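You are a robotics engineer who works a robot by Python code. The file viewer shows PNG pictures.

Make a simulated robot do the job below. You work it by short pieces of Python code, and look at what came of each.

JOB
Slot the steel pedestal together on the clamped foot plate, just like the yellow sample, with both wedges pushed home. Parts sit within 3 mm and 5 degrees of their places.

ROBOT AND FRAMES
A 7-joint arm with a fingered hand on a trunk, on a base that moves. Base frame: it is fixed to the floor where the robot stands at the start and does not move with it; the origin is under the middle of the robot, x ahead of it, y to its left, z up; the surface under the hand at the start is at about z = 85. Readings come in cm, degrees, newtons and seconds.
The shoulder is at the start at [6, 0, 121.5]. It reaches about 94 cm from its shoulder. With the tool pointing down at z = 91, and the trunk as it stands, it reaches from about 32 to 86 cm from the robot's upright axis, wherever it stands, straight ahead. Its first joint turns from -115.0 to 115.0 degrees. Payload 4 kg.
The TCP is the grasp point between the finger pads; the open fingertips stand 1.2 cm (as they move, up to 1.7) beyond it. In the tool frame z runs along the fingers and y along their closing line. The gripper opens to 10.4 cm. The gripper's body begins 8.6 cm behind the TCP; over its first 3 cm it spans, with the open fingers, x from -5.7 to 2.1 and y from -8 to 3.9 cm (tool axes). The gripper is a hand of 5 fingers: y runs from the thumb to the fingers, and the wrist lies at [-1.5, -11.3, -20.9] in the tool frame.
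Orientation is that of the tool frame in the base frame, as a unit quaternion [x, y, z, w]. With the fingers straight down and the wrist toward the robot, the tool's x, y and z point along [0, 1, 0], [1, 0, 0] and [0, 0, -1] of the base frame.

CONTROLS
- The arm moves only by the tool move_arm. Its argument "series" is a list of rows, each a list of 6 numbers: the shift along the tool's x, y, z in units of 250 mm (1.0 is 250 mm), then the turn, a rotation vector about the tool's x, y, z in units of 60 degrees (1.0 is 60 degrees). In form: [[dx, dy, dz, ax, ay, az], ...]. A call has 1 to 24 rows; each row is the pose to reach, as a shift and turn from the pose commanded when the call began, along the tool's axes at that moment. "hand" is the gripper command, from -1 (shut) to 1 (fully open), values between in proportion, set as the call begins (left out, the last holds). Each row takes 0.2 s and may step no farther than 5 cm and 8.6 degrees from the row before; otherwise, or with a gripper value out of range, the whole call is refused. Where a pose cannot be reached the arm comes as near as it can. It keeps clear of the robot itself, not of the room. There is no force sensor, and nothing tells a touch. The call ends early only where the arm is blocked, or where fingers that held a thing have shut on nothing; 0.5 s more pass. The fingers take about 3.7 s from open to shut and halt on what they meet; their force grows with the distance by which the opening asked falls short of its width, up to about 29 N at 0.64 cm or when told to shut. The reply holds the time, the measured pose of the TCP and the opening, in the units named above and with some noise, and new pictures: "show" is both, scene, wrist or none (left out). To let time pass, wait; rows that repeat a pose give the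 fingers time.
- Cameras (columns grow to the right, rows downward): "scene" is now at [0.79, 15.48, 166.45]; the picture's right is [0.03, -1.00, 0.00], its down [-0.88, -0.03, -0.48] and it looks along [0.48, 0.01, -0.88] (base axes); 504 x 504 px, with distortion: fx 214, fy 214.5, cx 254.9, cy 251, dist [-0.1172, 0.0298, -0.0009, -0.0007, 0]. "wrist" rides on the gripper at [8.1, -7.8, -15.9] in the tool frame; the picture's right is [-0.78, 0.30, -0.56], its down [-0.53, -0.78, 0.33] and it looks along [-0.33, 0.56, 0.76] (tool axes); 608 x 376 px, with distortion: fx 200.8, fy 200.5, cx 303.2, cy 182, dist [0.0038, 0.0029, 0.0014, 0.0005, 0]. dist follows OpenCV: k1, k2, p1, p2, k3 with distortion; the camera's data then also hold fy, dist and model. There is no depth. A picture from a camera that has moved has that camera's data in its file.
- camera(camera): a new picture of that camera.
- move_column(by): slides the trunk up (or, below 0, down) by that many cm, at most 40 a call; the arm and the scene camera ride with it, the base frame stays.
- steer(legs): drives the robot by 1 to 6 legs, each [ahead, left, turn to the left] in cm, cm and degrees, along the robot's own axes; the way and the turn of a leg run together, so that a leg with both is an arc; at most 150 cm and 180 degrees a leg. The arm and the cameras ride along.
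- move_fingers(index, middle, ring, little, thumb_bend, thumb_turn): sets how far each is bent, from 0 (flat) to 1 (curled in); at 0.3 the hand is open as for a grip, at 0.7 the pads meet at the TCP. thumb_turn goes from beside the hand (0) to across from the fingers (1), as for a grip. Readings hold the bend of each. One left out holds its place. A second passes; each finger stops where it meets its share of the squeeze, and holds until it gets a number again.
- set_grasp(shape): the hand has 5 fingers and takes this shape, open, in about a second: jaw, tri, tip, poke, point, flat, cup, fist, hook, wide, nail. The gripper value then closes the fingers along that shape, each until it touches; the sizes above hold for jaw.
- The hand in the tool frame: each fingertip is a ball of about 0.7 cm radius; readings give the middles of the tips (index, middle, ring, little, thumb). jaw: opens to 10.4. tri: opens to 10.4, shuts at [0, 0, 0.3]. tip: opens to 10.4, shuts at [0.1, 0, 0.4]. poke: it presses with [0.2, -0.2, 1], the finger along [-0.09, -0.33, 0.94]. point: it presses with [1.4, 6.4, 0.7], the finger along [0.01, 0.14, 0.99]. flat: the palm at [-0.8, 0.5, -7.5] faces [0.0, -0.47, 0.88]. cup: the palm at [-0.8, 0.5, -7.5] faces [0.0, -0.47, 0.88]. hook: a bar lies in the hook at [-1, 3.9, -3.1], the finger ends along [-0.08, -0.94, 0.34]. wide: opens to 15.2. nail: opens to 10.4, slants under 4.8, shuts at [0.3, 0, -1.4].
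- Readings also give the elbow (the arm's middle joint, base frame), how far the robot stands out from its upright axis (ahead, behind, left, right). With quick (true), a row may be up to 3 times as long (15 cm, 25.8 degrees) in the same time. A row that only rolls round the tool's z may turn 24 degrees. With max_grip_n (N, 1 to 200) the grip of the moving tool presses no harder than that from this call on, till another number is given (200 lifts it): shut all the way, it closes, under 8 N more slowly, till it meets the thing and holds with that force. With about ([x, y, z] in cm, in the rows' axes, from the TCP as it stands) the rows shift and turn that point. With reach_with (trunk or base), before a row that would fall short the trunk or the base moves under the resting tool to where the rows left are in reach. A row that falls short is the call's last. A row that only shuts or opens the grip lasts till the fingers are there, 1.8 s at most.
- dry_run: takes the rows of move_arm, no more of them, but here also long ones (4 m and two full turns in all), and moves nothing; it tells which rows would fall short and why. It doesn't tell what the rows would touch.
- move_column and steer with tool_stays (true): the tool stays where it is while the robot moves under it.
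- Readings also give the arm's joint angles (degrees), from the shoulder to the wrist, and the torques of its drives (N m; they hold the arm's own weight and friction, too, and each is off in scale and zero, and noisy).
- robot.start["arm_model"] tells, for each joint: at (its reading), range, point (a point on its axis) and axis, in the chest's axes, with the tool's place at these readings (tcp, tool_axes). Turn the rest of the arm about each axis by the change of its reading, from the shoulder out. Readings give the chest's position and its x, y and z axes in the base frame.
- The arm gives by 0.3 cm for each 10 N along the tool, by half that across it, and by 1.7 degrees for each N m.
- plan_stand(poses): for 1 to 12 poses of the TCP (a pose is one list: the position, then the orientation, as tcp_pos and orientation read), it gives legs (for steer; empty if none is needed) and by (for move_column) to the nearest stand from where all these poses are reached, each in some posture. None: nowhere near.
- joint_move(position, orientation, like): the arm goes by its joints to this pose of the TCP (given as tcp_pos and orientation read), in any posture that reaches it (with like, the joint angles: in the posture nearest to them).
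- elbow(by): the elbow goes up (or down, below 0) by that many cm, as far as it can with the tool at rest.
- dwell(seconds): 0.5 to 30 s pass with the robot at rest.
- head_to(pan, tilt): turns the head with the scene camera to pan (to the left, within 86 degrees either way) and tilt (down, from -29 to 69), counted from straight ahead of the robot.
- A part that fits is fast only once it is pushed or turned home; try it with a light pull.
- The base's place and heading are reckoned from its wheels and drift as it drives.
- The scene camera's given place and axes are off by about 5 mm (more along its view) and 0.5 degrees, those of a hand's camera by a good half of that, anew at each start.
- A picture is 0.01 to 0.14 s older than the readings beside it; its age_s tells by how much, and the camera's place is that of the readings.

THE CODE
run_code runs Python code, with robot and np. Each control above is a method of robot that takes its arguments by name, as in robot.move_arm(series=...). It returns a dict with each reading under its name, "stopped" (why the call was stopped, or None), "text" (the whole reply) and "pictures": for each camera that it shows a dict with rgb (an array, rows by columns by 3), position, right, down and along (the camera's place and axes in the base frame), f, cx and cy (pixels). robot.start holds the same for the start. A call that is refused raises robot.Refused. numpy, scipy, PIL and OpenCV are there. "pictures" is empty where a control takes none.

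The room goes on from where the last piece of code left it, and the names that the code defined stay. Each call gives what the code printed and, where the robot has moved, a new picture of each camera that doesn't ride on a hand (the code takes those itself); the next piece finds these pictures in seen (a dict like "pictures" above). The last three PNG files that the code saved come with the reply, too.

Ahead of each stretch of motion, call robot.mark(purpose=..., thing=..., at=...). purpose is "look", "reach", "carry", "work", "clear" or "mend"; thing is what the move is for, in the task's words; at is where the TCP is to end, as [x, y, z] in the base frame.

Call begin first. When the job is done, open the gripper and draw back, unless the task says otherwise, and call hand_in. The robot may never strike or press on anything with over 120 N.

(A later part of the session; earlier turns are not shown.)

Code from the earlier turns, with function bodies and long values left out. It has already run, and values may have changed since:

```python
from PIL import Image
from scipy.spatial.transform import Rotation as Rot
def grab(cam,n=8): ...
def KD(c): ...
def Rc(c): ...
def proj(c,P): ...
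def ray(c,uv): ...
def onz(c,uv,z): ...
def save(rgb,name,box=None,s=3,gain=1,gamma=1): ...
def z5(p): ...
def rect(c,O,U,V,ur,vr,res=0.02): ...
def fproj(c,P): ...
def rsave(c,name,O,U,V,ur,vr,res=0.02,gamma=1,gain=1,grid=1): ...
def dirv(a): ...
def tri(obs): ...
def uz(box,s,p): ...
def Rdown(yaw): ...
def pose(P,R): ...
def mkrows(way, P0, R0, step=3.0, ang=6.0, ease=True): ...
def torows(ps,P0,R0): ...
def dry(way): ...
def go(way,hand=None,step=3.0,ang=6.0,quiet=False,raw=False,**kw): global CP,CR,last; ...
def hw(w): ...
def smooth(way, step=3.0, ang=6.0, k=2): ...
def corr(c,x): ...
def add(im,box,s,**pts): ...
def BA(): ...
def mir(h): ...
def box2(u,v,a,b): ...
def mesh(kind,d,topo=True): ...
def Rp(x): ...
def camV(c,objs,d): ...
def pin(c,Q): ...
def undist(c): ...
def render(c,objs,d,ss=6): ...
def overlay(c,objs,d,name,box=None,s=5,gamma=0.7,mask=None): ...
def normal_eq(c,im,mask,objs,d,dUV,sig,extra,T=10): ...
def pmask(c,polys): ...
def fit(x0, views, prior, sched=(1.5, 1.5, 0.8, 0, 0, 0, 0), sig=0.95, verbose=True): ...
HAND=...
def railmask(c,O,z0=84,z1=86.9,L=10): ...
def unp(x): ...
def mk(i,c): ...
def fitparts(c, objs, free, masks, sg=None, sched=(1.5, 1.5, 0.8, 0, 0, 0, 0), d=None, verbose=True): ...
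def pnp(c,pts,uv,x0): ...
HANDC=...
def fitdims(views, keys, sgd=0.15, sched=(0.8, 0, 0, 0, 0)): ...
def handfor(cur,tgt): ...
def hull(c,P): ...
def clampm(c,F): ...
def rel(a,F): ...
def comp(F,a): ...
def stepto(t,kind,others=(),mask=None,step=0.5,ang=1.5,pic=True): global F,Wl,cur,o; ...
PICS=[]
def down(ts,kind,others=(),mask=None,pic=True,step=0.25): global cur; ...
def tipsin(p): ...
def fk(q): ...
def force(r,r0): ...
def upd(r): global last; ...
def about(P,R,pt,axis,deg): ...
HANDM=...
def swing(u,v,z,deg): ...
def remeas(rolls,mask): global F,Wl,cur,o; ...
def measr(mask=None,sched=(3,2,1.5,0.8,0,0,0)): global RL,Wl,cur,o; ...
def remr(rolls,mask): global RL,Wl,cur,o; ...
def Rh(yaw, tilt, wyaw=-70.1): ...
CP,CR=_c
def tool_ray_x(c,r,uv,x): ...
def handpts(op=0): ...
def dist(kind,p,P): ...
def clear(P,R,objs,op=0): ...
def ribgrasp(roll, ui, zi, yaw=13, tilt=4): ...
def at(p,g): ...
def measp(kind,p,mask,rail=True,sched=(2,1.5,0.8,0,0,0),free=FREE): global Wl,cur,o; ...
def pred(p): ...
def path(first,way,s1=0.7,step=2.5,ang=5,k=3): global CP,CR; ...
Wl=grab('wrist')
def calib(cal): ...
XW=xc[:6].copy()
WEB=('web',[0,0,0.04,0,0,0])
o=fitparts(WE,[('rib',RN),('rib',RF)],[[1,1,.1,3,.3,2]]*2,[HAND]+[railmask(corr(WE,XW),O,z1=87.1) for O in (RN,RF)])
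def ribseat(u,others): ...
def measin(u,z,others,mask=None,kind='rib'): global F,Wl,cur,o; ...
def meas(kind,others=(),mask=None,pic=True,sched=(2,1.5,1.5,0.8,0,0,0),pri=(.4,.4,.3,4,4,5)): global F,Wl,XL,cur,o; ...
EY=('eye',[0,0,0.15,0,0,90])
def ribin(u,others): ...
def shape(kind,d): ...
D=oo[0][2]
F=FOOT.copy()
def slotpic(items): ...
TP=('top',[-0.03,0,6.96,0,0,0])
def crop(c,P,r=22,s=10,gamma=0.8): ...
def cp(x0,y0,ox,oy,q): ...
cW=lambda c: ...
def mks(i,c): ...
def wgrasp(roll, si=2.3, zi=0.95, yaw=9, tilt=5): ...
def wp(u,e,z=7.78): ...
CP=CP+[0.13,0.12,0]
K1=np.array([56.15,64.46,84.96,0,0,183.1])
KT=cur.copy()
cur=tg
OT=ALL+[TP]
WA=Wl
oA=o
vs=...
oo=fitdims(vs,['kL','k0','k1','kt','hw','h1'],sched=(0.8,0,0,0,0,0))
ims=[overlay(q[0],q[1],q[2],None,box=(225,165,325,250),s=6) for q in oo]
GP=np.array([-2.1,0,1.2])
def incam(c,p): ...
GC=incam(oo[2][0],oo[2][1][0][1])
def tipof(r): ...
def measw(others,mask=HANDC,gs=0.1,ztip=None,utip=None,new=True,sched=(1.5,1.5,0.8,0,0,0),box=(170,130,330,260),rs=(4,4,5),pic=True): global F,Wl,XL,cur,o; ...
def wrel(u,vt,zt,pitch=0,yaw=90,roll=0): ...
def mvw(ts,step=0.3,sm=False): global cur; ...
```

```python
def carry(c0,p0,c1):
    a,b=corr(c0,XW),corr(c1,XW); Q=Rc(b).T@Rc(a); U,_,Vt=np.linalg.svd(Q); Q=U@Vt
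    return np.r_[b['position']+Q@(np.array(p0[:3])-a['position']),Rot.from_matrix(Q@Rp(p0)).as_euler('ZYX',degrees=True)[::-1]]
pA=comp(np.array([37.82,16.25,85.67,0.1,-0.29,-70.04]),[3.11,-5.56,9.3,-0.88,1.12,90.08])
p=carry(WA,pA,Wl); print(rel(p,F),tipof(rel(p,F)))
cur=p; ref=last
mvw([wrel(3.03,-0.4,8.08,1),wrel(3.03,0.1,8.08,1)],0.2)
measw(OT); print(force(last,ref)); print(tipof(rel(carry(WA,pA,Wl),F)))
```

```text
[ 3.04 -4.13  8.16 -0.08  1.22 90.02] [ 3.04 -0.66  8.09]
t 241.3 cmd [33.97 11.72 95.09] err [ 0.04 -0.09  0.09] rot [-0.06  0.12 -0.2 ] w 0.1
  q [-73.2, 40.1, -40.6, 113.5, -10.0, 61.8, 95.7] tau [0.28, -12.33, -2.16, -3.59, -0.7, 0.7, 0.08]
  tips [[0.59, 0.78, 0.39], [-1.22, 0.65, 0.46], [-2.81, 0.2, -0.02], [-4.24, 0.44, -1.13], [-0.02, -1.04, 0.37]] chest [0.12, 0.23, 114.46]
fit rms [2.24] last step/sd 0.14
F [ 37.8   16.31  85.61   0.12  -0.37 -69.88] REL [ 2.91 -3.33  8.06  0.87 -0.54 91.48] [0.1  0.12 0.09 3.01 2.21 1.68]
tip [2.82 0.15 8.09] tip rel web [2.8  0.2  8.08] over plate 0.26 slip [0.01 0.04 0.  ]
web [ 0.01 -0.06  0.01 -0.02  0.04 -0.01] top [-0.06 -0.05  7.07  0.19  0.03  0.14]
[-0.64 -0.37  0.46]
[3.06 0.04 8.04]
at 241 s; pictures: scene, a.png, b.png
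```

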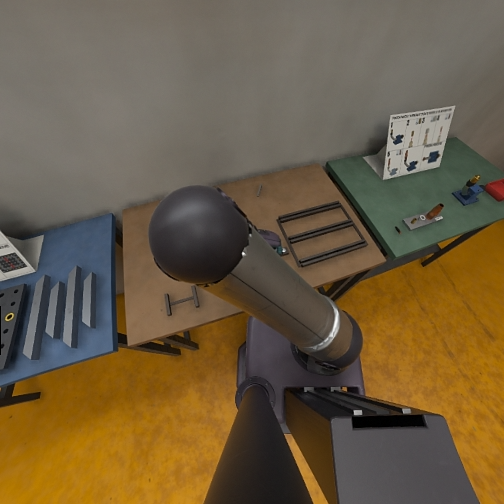

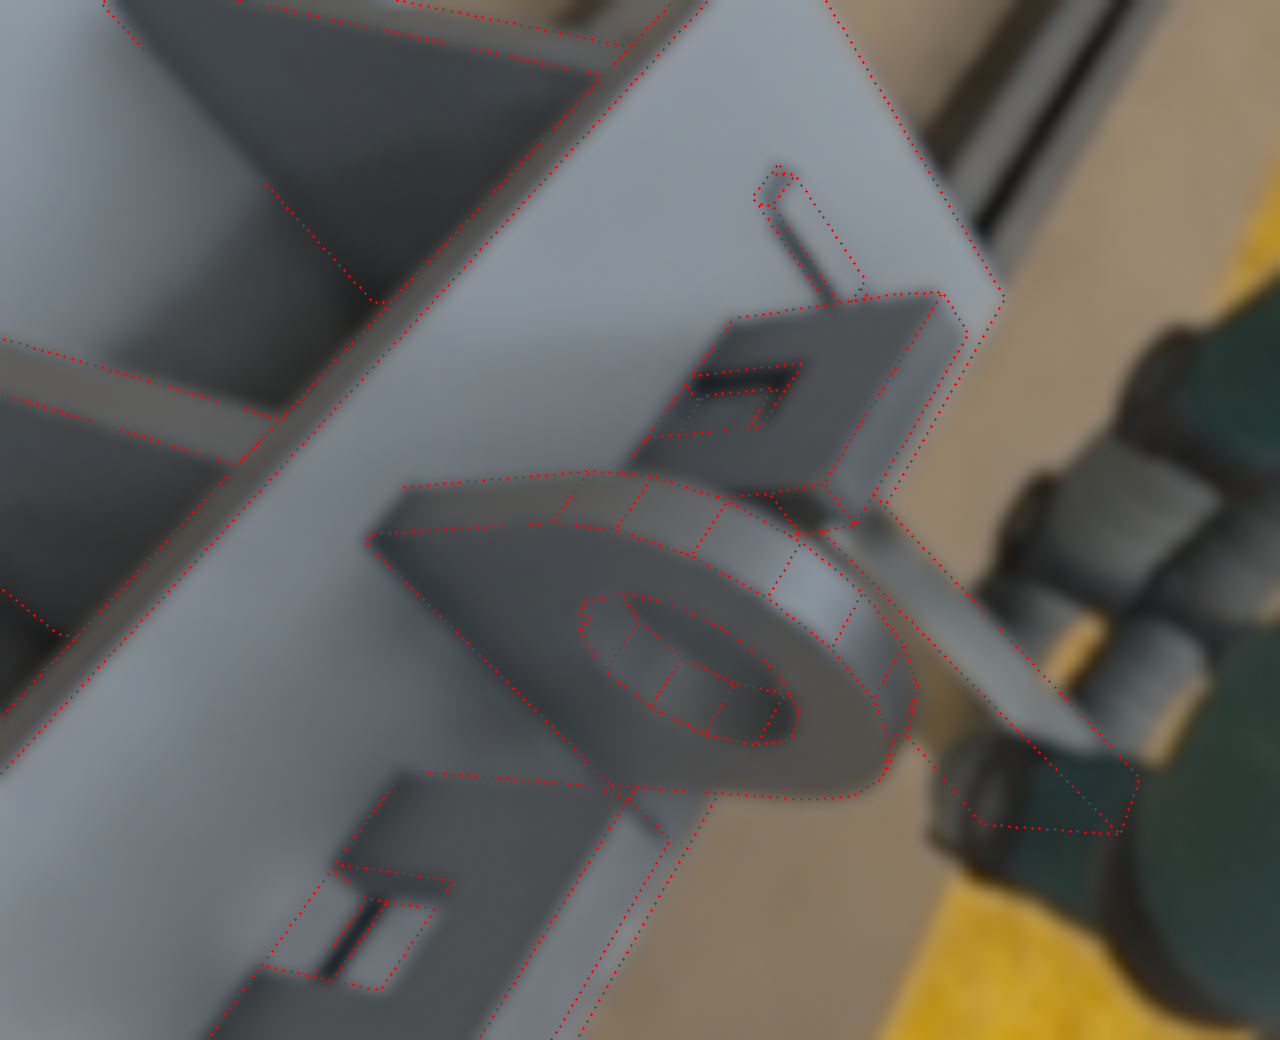

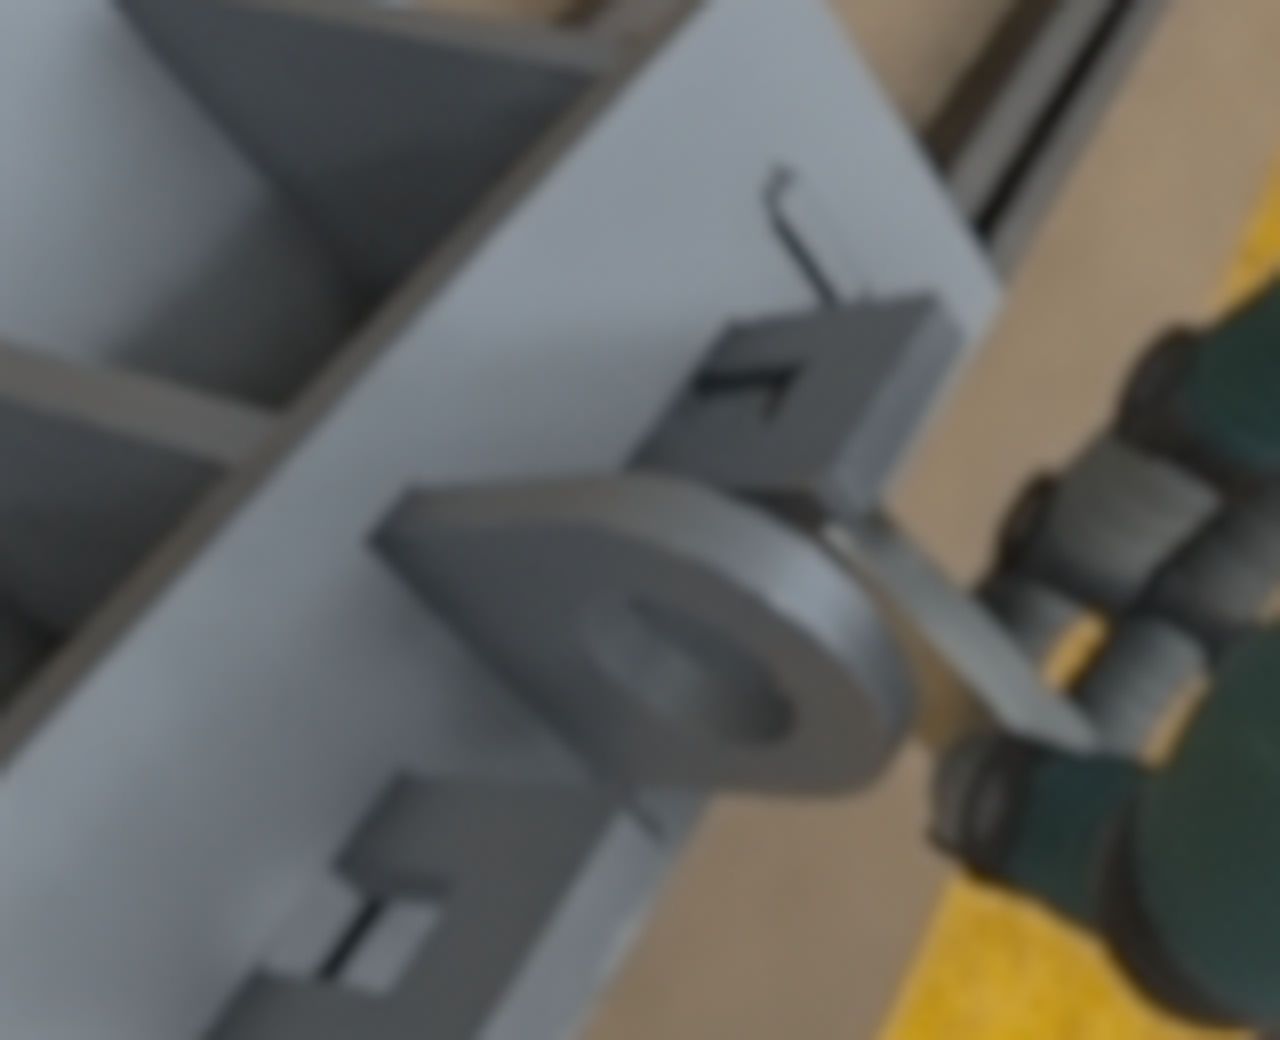

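```python
cur=carry(WA,pA,Wl)
for vt in [0.8,1.0,1.2,1.4,1.6]:
    P,R=handfor(cur,comp(F,wrel(3.08,vt,7.92,0)))
    cl=clear((P-F[:3])@Rp(F),Rp(F).T@R,[WEB,EY,TP],0)
    print(vt,cl)
```

```text
0.8 {'web0': array([1.45, 3.34, 5.03, 6.61, 2.48]), 'eye1': array([3.28, 4.19, 5.26, 6.35, 0.82]), 'top2': array([0.69, 2.33, 4.08, 5.83, 1.29])}
1.0 {'web0': array([1.33, 3.19, 4.85, 6.43, 2.3 ]), 'eye1': array([3.22, 4.08, 5.09, 6.18, 0.65]), 'top2': array([0.55, 2.19, 3.92, 5.68, 1.14])}
1.2 {'web0': array([1.22, 3.04, 4.67, 6.25, 2.12]), 'eye1': array([3.15, 3.96, 4.92, 6.01, 0.48]), 'top2': array([0.43, 2.06, 3.77, 5.53, 1.  ])}
1.4 {'web0': array([1.12, 2.9 , 4.49, 6.07, 1.95]), 'eye1': array([3.06, 3.82, 4.76, 5.85, 0.31]), 'top2': array([0.33, 1.92, 3.61, 5.39, 0.88])}
1.6 {'web0': array([0.98, 2.76, 4.31, 5.89, 1.79]), 'eye1': array([2.99, 3.68, 4.6 , 5.68, 0.14]), 'top2': array([0.27, 1.79, 3.46, 5.26, 0.77])}
at 241 s; pictures: none, as the robot has not moved
```

```python
mvw([wrel(3.08,0.7,8.02,0.5),wrel(3.08,1.25,7.93,0,91)],0.25,True)
measw(OT); print(force(last,ref)); print(tipof(rel(carry(WA,pA,Wl),F)))
for op in [0,0.6,1.2]:
    print(op,clear((CP-F[:3])@Rp(F),Rp(F).T@CR,[WEB,EY,TP],op))
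```

```text
t 243.2 cmd [35.14 11.99 94.91] err [-0.08 -0.2   0.13] rot [-0.11  0.03  0.05] w 0.1
  q [-72.8, 40.7, -40.6, 112.4, -10.8, 60.8, 94.9] tau [0.09, -12.57, -2.36, -3.79, -0.74, 0.3, 0.13]
  tips [[0.59, 0.78, 0.39], [-1.22, 0.65, 0.46], [-2.81, 0.2, -0.02], [-4.24, 0.44, -1.13], [-0.02, -1.04, 0.37]] chest [0.1, 0.23, 114.46]
fit rms [2.19] last step/sd 0.16
F [ 37.8   16.26  85.56   0.31  -0.15 -69.76] REL [ 2.95 -2.15  8.01  1.08 -2.67 93.99] [0.1  0.11 0.09 3.13 1.69 1.54]
tip [2.71 1.31 8.17] tip rel web [2.7  1.35 8.25] over plate 0.37 slip [0.02 0.06 0.01]
web [ 0.   -0.03 -0.07  0.04  0.06  0.02] top [-0.05 -0.01  7.03  0.44  0.1   0.05]
[-1.94 -0.63  1.55]
[3.05 1.22 7.96]
0 {'web0': array([1.15, 2.96, 4.57, 6.17, 2.11]), 'eye1': array([3.09, 3.89, 4.86, 5.95, 0.46]), 'top2': array([0.46, 2.05, 3.75, 5.53, 1.02])}
0.6 {'web0': array([1.28, 3.04, 4.61, 6.17, 2.24]), 'eye1': array([3.35, 4.08, 5.  , 6.08, 0.49]), 'top2': array([0.44, 2.03, 3.71, 5.5 , 1.05])}
1.2 {'web0': array([1.41, 3.13, 4.65, 6.18, 2.18]), 'eye1': array([3.61, 4.28, 5.15, 6.22, 0.52]), 'top2': array([0.42, 2.  , 3.68, 5.47, 1.07])}
at 243 s; pictures: scene, a.png, b.png
```

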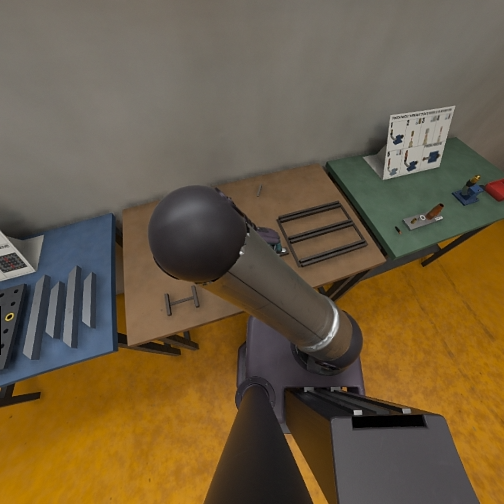

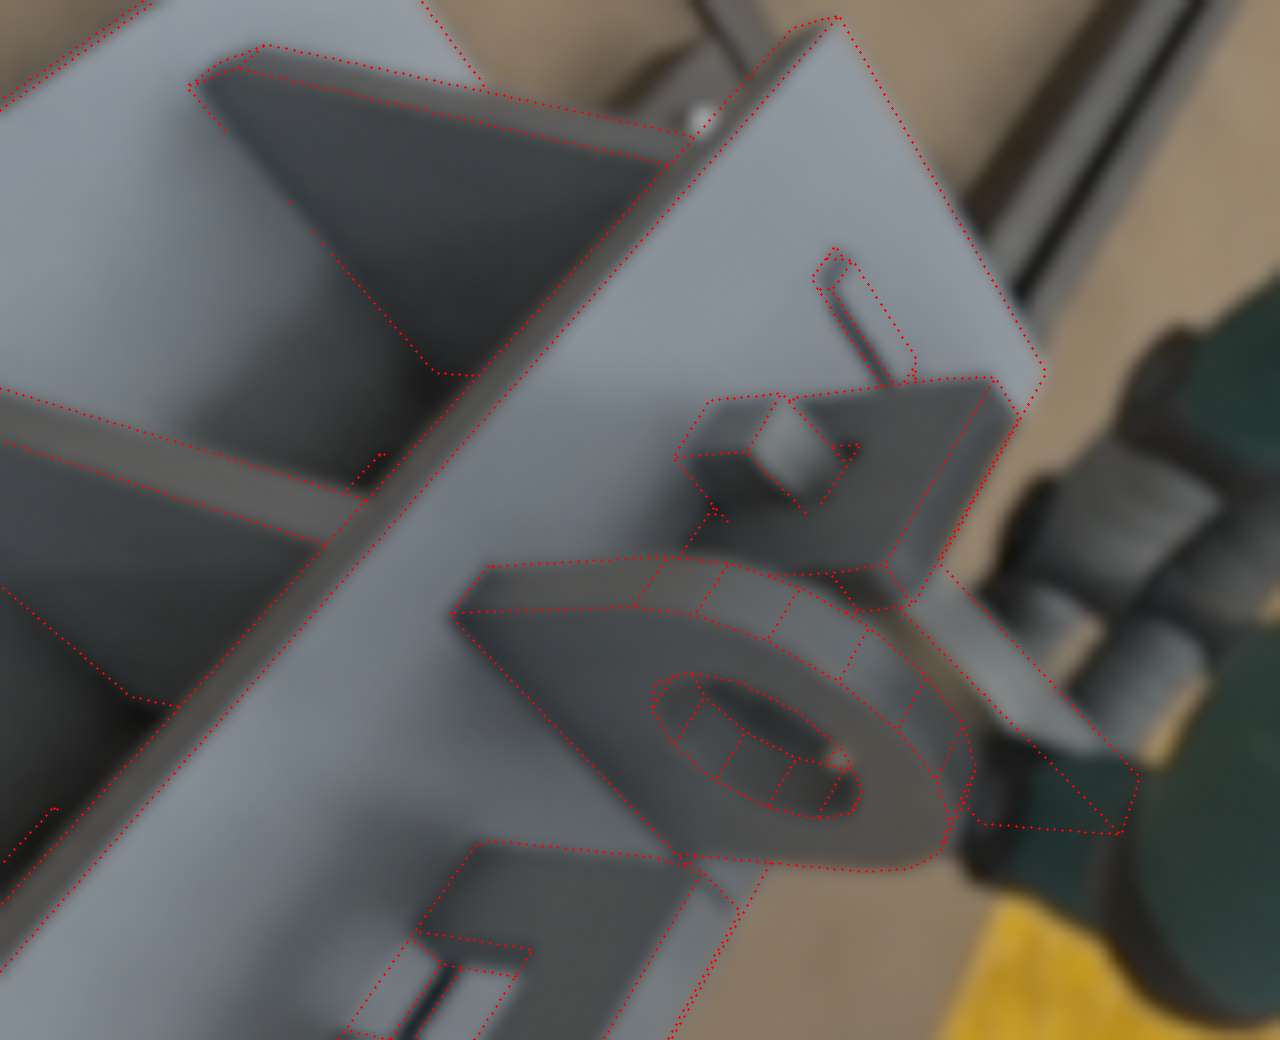

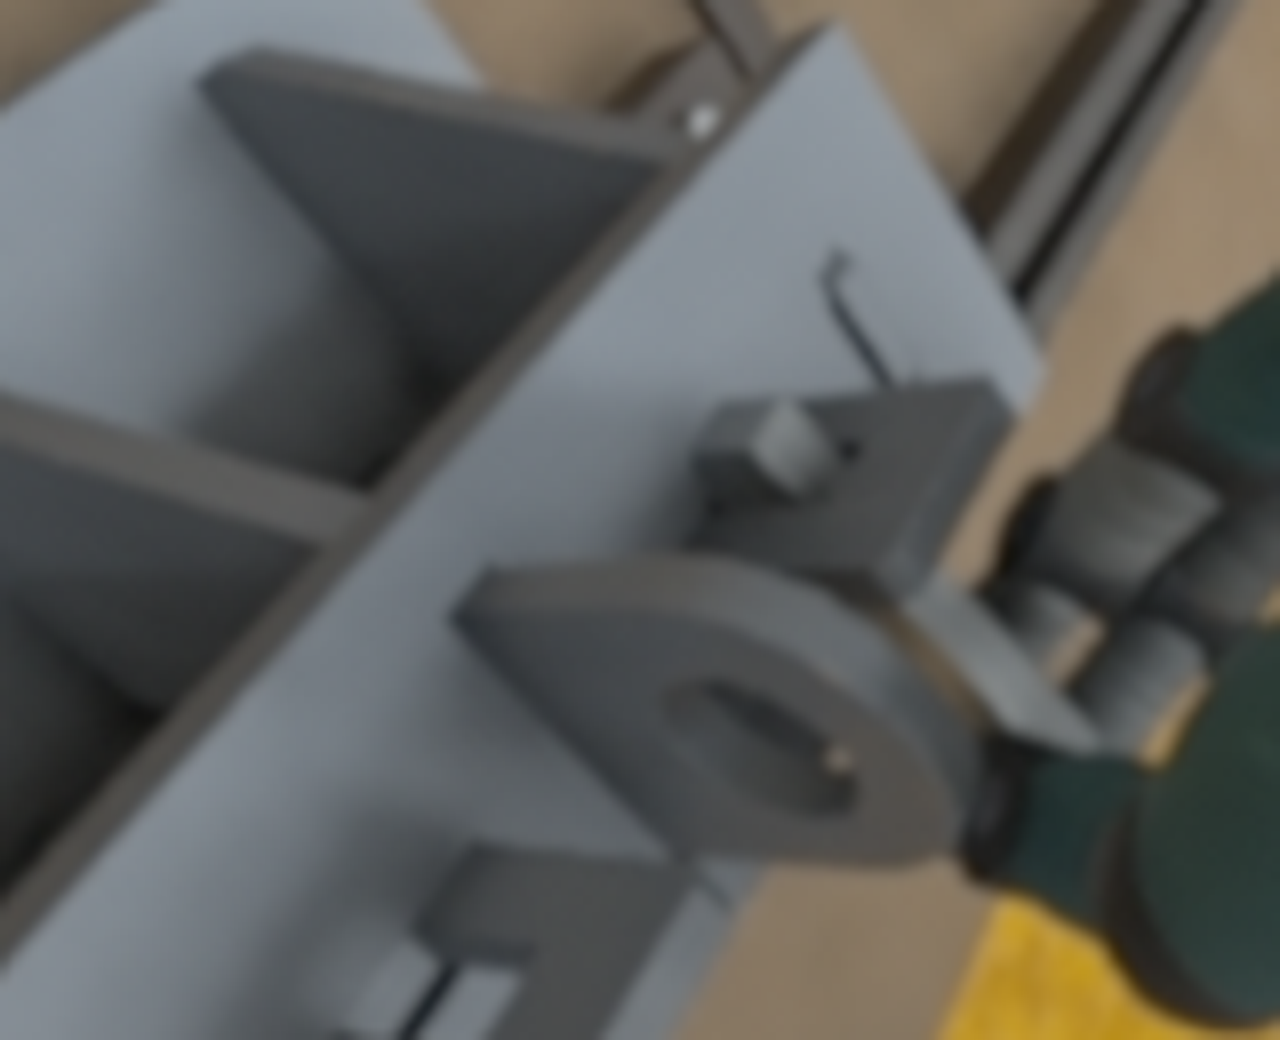

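```python
V=np.r_[Rp(F)[:,1]]; U=np.r_[Rp(F)[:,0]]
P=CP+0.1*V+[0,0,-0.13]
go([(P,CR)],raw=True,quiet=True)
robot.mark(purpose='clear',thing='first wedge',at=[float(x) for x in P])
go([(P,CR)]*3,raw=True,hand=hw(1.7))
cur=comp(F,wrel(2.95,1.35,7.78,0,92))
measw(OT,mask=HANDM,gs=2,ztip=0,rs=(1,1,5)); print(tipsin(F))
```

```text
t 245.0 cmd [35.24 12.02 94.78] err [-0.07 -0.07  0.05] rot [0.03 0.06 0.14] w 1.63
  q [-72.5, 41.1, -40.4, 112.3, -10.8, 60.5, 94.8] tau [0.24, -13.47, -2.4, -2.99, -0.77, 0.72, 0.16]
  tips [[0.6, 1.47, 0.38], [-1.1, 1.61, 0.48], [-2.81, 1.64, -0.01], [-4.24, 1.84, -1.23], [0.04, -1.73, 0.39]] chest [0.12, 0.23, 114.46]
fit rms [2.49] last step/sd 0.25
F [ 37.76  16.34  85.54  -0.08  -0.18 -69.89] REL [ 3.13 -2.16  7.81  0.05  0.12 93.61] [0.06 0.04 0.07 0.97 0.95 0.87]
tip [2.91 1.32 7.81] tip rel web [2.9  1.29 7.79] over plate -0.01 slip [0.2  0.09 0.05]
web [-0.01  0.06  0.01  0.17  0.09 -0.2 ] top [-0.07  0.05  7.04  0.61  0.1   0.24]
[[ 4.65 -3.34  8.68]
 [ 5.03 -4.91  9.27]
 [ 5.26 -6.26 10.4 ]
 [ 5.59 -7.04 12.09]
 [ 1.56 -4.32  8.91]]
at 245 s; pictures: scene, a.png, b.png
```

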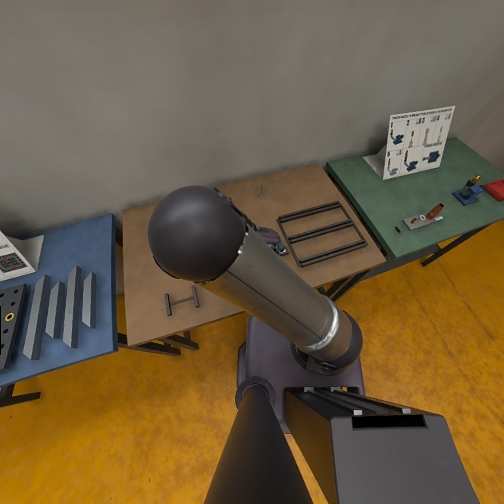

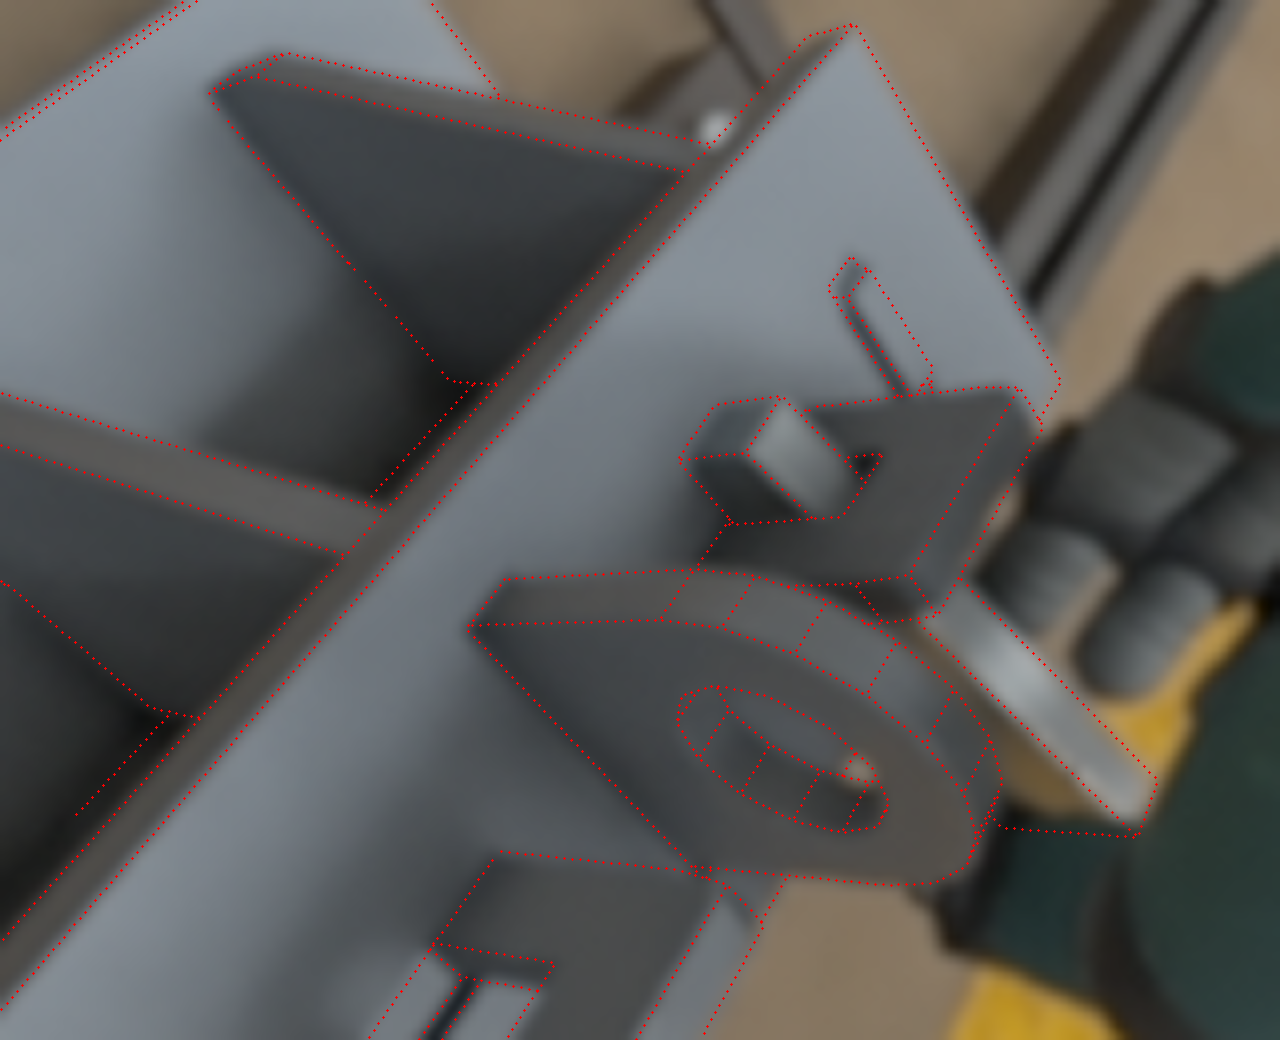

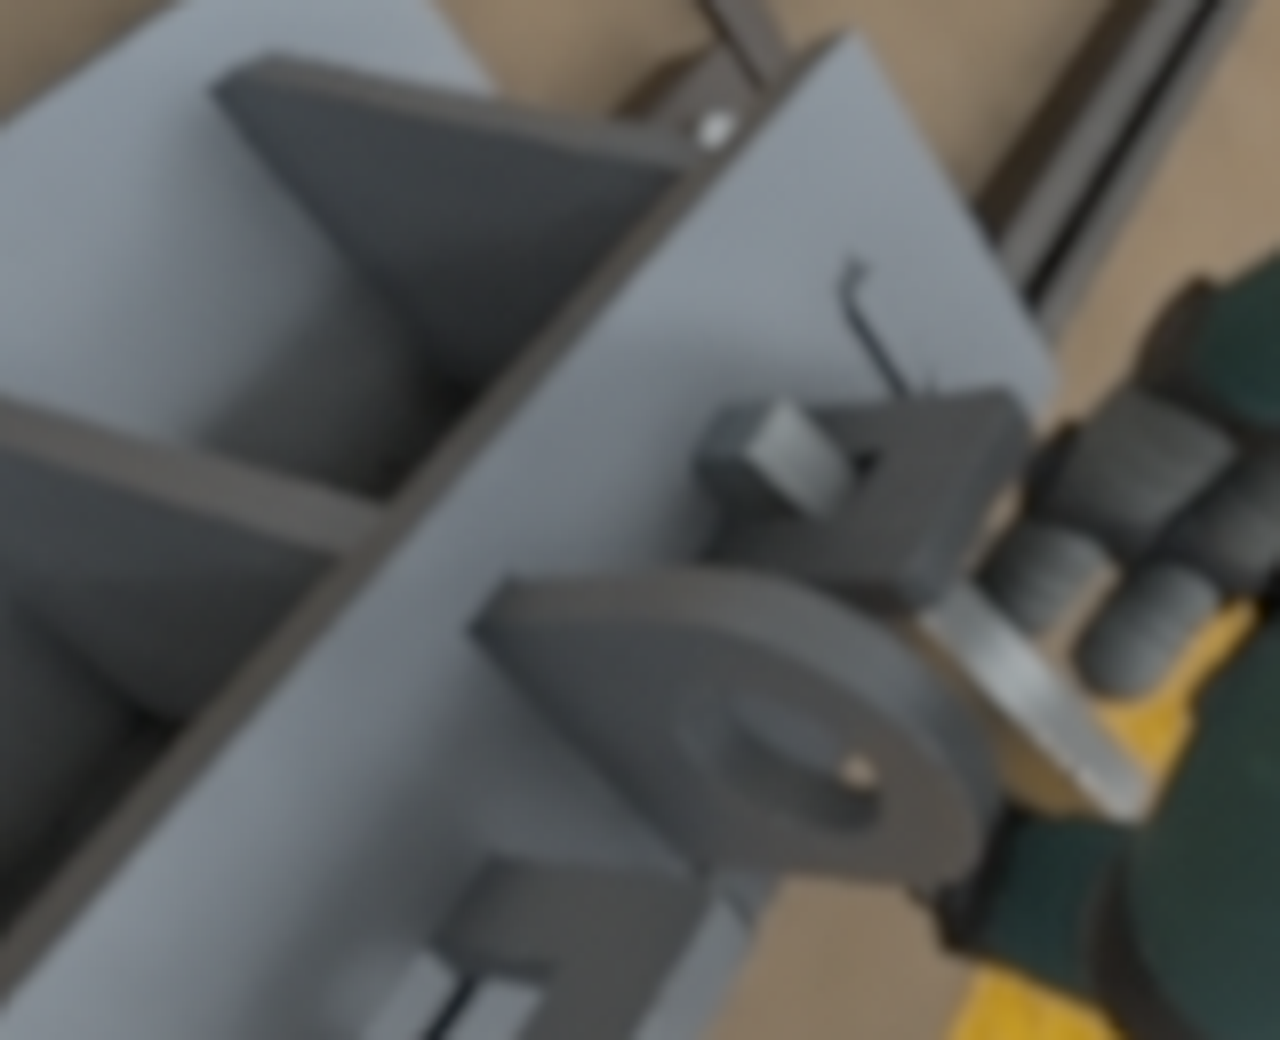

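```python
W1=rel(cur,F)
NOTCH=np.array([0.3,-0.05,0.35])
def pushR(roll=0,yaw=-21,tilt=0):
    # in the foot frame: tool x along +v, y along +u, z down; roll>0 leans the hand back from the pedestal
    R0=np.array([[0,1,0],[1,0,0],[0,0,-1.]])
    return Rot.from_rotvec([np.radians(roll),0,0]).as_matrix()@Rot.from_rotvec([0,np.radians(tilt),0]).as_matrix()@Rot.from_rotvec([0,0,np.radians(yaw)]).as_matrix()@R0
def pushpose(u,v,z=8.8,**k):
    R=pushR(**k); P=np.array([u,v,z])-R@NOTCH; Fq=np.r_[F[:3],0,0,F[5]]
    return (F[:3]+Rp(F)@P,Rp(Fq)@R)
def clr(P,R,objs,op): return {k:round(float(v.min()),2) for k,v in clear((P-F[:3])@Rp(F),Rp(F).T@R,objs,op).items()}
print(Rp(F).T@CR, (CP+CR@NOTCH-F[:3])@Rp(F))
T=np.array([[0.6,0.7,0.4],[0,-0.8,0.3]])
for roll in [-6,-3,0]:
    P,R=pushpose(3,-3.3,roll=roll); print(roll,(P+T@R.T-F[:3])@Rp(F),clr(P,R,[WEB,EY,TP],0))
way=[(CP-1.6*V+0.15*U,CR),pushpose(3.35,-6.9,roll=0)]
rows=smooth(way,0.8,6)
for p,r in rows: print(clr(p,r,[('wedge',W1),EY],1.55))
print(dry(way+[pushpose(3,-3.3)]))
```

```text
[[-0.13  0.99  0.05]
 [ 0.91  0.14 -0.4 ]
 [-0.4  -0.   -0.92]] [ 3.14 -3.74  8.79]
-6 [[ 3.81 -3.29  8.75]
 [ 2.19 -3.31  8.85]] {'web0': 1.3, 'eye1': -0.16, 'top2': 0.39}
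-3 [[ 3.81 -3.29  8.75]
 [ 2.19 -3.31  8.85]] {'web0': 1.44, 'eye1': -0.03, 'top2': 0.38}
0 [[ 3.81 -3.29  8.75]
 [ 2.19 -3.31  8.85]] {'web0': 1.57, 'eye1': 0.09, 'top2': 0.38}
{'wedge0': 0.05, 'eye1': 0.6}
{'wedge0': 0.06, 'eye1': 0.91}
{'wedge0': 0.18, 'eye1': 1.37}
{'wedge0': 0.35, 'eye1': 1.73}
{'wedge0': 0.36, 'eye1': 2.01}
{'wedge0': 0.37, 'eye1': 2.19}
{'wedge0': 0.41, 'eye1': 2.38}
{'wedge0': 0.53, 'eye1': 2.57}
{'wedge0': 0.61, 'eye1': 2.78}
{'wedge0': 0.64, 'eye1': 2.98}
{'wedge0': 0.66, 'eye1': 3.12}
{'wedge0': 0.67, 'eye1': 3.19}
every row is in reach
fingertips at the last pose, as now bent (base frame): [[35.9, 10.8, 94.4], [34.2, 10.8, 94.4], [32.5, 10.8, 94.8], [31.1, 10.6, 96.0], [35.4, 14.1, 94.5]]
at 245 s; pictures: scene
```

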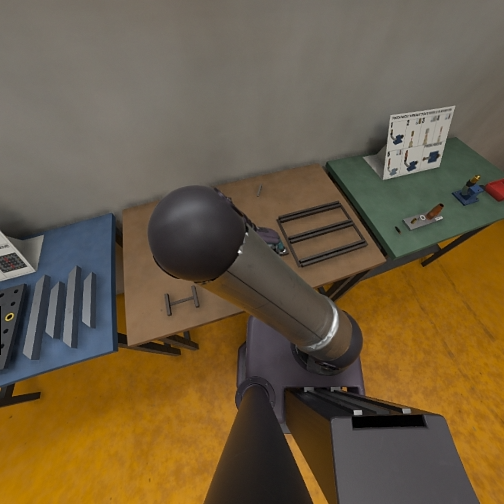

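```python
PK=dict(roll=6,tilt=2)
P,R=pushpose(3,-3.3,**PK); print(clr(P,R,[WEB,EY,TP],0))
way=[(CP-1.6*V+0.15*U,CR),pushpose(3.35,-6.9,**PK)]
d_=dry(way+[(P,R)]); print(d_)
if d_.startswith('every'):
    robot.mark(purpose='reach',thing='thick end of the first wedge',at=[float(x) for x in way[-1][0]])
    rows=smooth(way,0.8,6)
    go(rows,raw=True,quiet=True)
    go([(CP,CR)]*2+[pushpose(3.35,-6.8,**PK),pushpose(3.35,-6.6,**PK)],raw=True,hand=-1)
    measw(OT,mask=HANDC,gs=20,ztip=0,rs=(1,1,5),box=(190,120,350,260)); print(tipsin(F))
```

```text
{'web0': 1.78, 'eye1': 0.42, 'top2': 0.36}
every row is in reach
fingertips at the last pose, as now bent (base frame): [[35.9, 10.9, 94.3], [34.2, 10.8, 94.1], [32.5, 10.8, 94.4], [31.0, 10.5, 95.4], [35.4, 14.1, 94.5]]
t 249.6 cmd [32.39 10.88 94.68] err [-0.04 -0.01  0.01] rot [0.02 0.09 0.33] w 0.0
  q [-87.3, 34.7, -52.6, 127.4, -2.3, 47.3, 129.9] tau [0.36, -9.67, -2.23, -2.73, -0.61, 0.45, 0.07]
  tips [[0.62, 0.54, 0.43], [-1.13, 0.34, 0.38], [-2.84, 0.31, 0.03], [-4.23, 0.56, -1.22], [0.05, -0.38, 0.09]] chest [0.08, 0.22, 114.46]
fit rms [3.02] last step/sd 0.25
F [ 37.85  16.3   85.62   0.1   -0.28 -70.03] REL [ 3.2  -2.17  7.65 -0.79 -1.07 94.78] [0.02 0.03 0.05 0.61 0.83 0.21]
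tip [2.91 1.3  7.72] tip rel web [2.89 1.29 7.64] over plate -0.02 slip [-2.26 -0.75 -1.14]
web [ 0.01  0.01  0.08 -0.01  0.05 -0.1 ] top [-0.03 -0.04  6.96  0.12 -0.14  0.16]
[[  3.97  -6.57   8.65]
 [  3.17  -8.14   8.58]
 [  2.56  -9.76   8.79]
 [  2.36 -11.27   9.9 ]
 [  2.93  -6.82   9.01]]
at 250 s; pictures: scene, a.png, b.png
```

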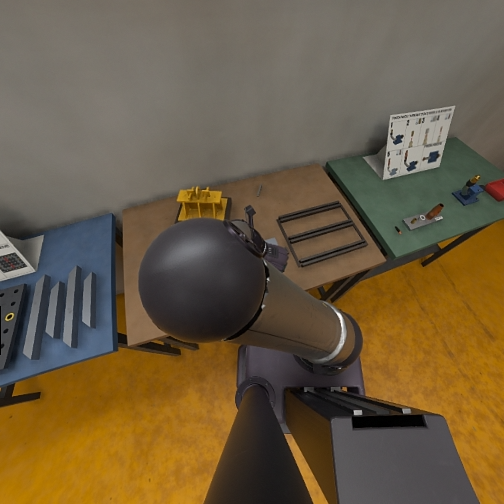

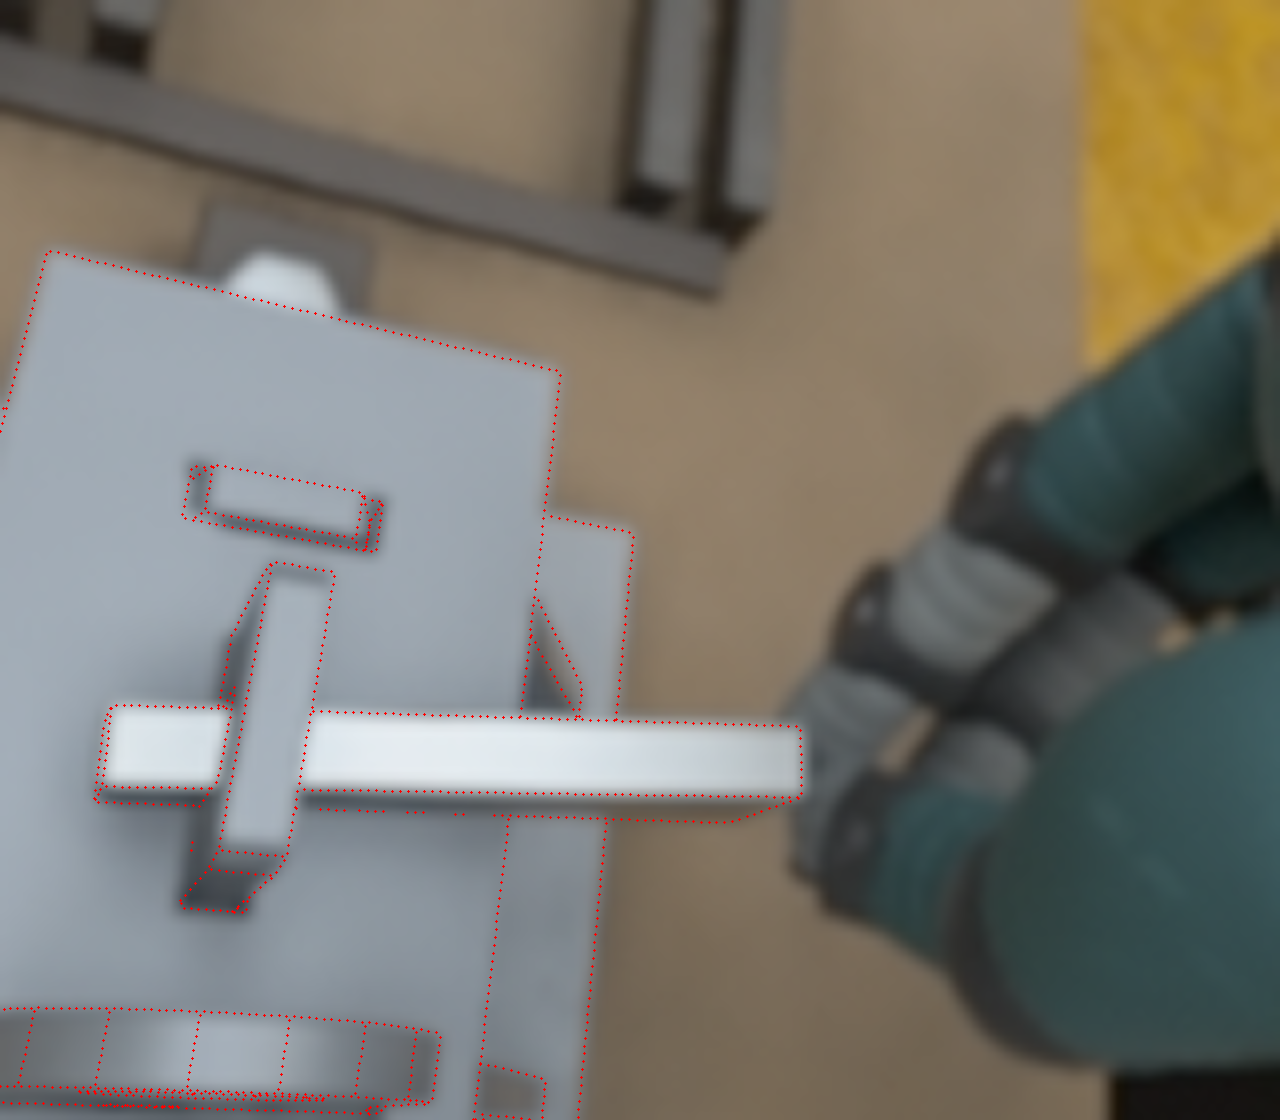

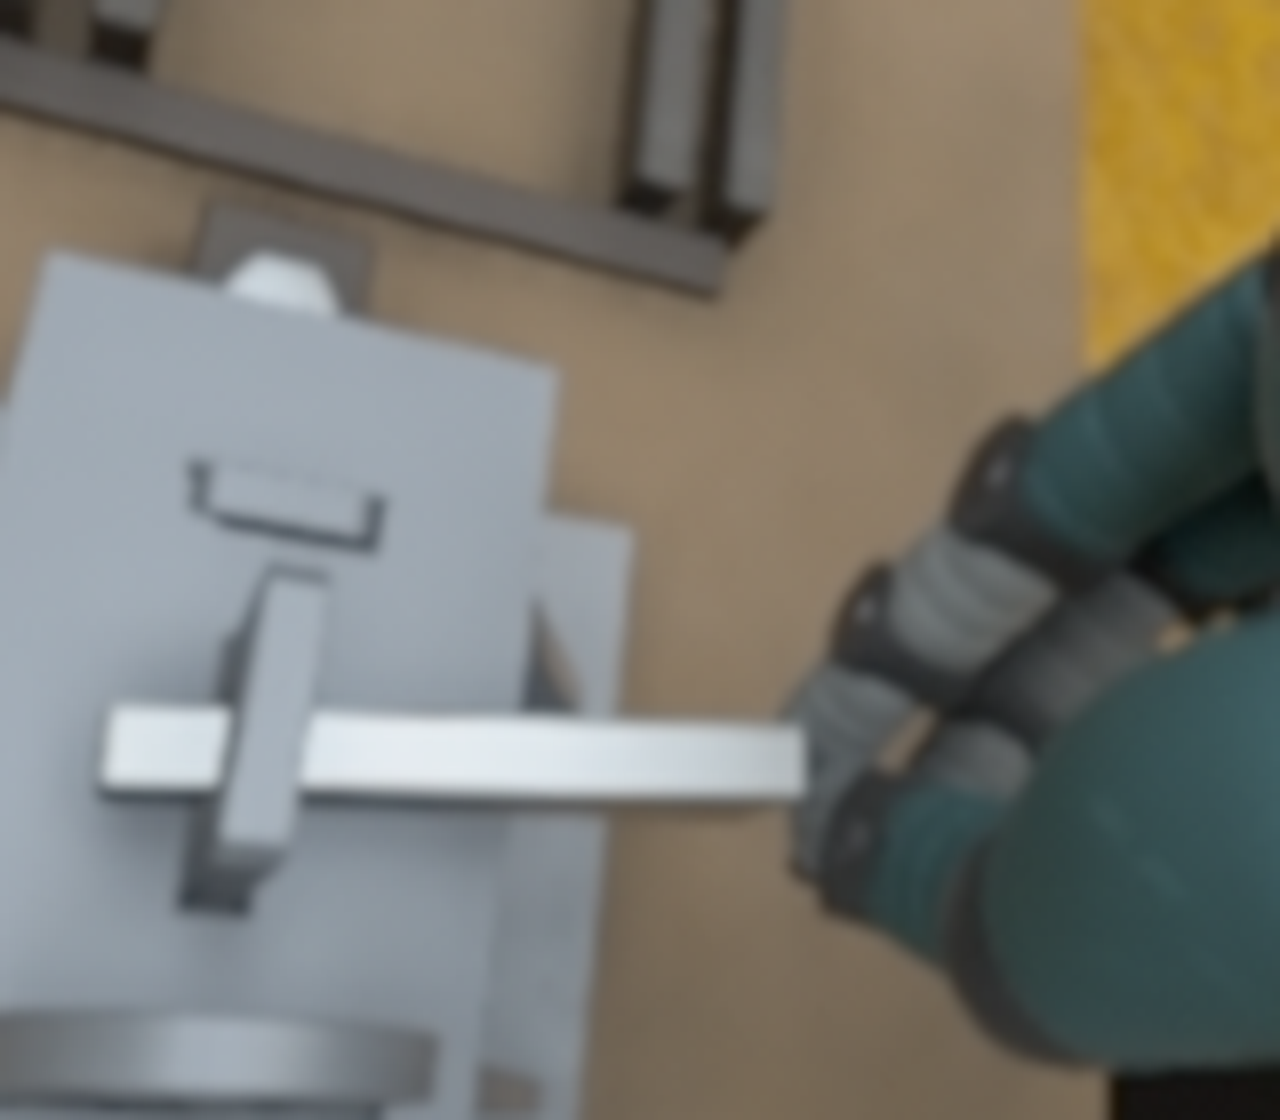

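```python
robot.mark(purpose='work',thing='push the first wedge home',at=[float(x) for x in pushpose(2.95,-3.5,**PK)[0]])
ref0=last
go(smooth([pushpose(3.42,-6.3,8.85,**PK),pushpose(3.1,-5.0,8.85,**PK),pushpose(2.98,-4.2,8.85,**PK)],0.35,2),raw=True)
cur=comp(F,wrel(2.97,3.4,7.73,0,90.7))
measw(OT,mask=HANDC,gs=20,ztip=0,rs=(1,1,5),box=(190,120,350,290),sched=(2,1.5,1.5,0.8,0,0,0)); print(tipsin(F)); print(force(last,ref0)@Rp(F))
```

```text
t 252.2 cmd [34.56 12.03 94.79] err [-0.08  0.11  0.14] rot [-0.07 -0.01 -0.12] w 0.0
  q [-84.2, 36.8, -51.4, 122.8, -1.2, 49.5, 128.3] tau [0.65, -10.15, -2.08, -2.81, -0.61, 0.53, 0.1]
  tips [[0.62, 0.54, 0.43], [-1.13, 0.34, 0.38], [-2.84, 0.31, 0.03], [-4.23, 0.56, -1.22], [-0.02, -0.26, 0.22]] chest [0.09, 0.22, 114.46]
fit rms [3.07] last step/sd 0.41
F [ 37.78  16.35  85.64   0.02  -0.29 -70.05] REL [ 3.   -0.06  7.7   0.39 -0.89 90.13] [0.03 0.03 0.06 0.76 0.85 0.26]
tip [2.99 3.42 7.76] tip rel web [2.98 3.43 7.69] over plate -0.01 slip [-2.04 -0.62 -0.88]
web [ 0.01 -0.01  0.07 -0.1   0.02 -0.13] top [-0.03 -0.03  7.   -0.11 -0.13  0.22]
[[ 3.58 -4.11  8.86]
 [ 2.77 -5.67  8.78]
 [ 2.14 -7.28  8.99]
 [ 1.92 -8.79 10.1 ]
 [ 2.62 -4.44  9.08]]
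[ 0.1   0.21 -0.7 ]
at 252 s; pictures: scene, a.png, b.png
```

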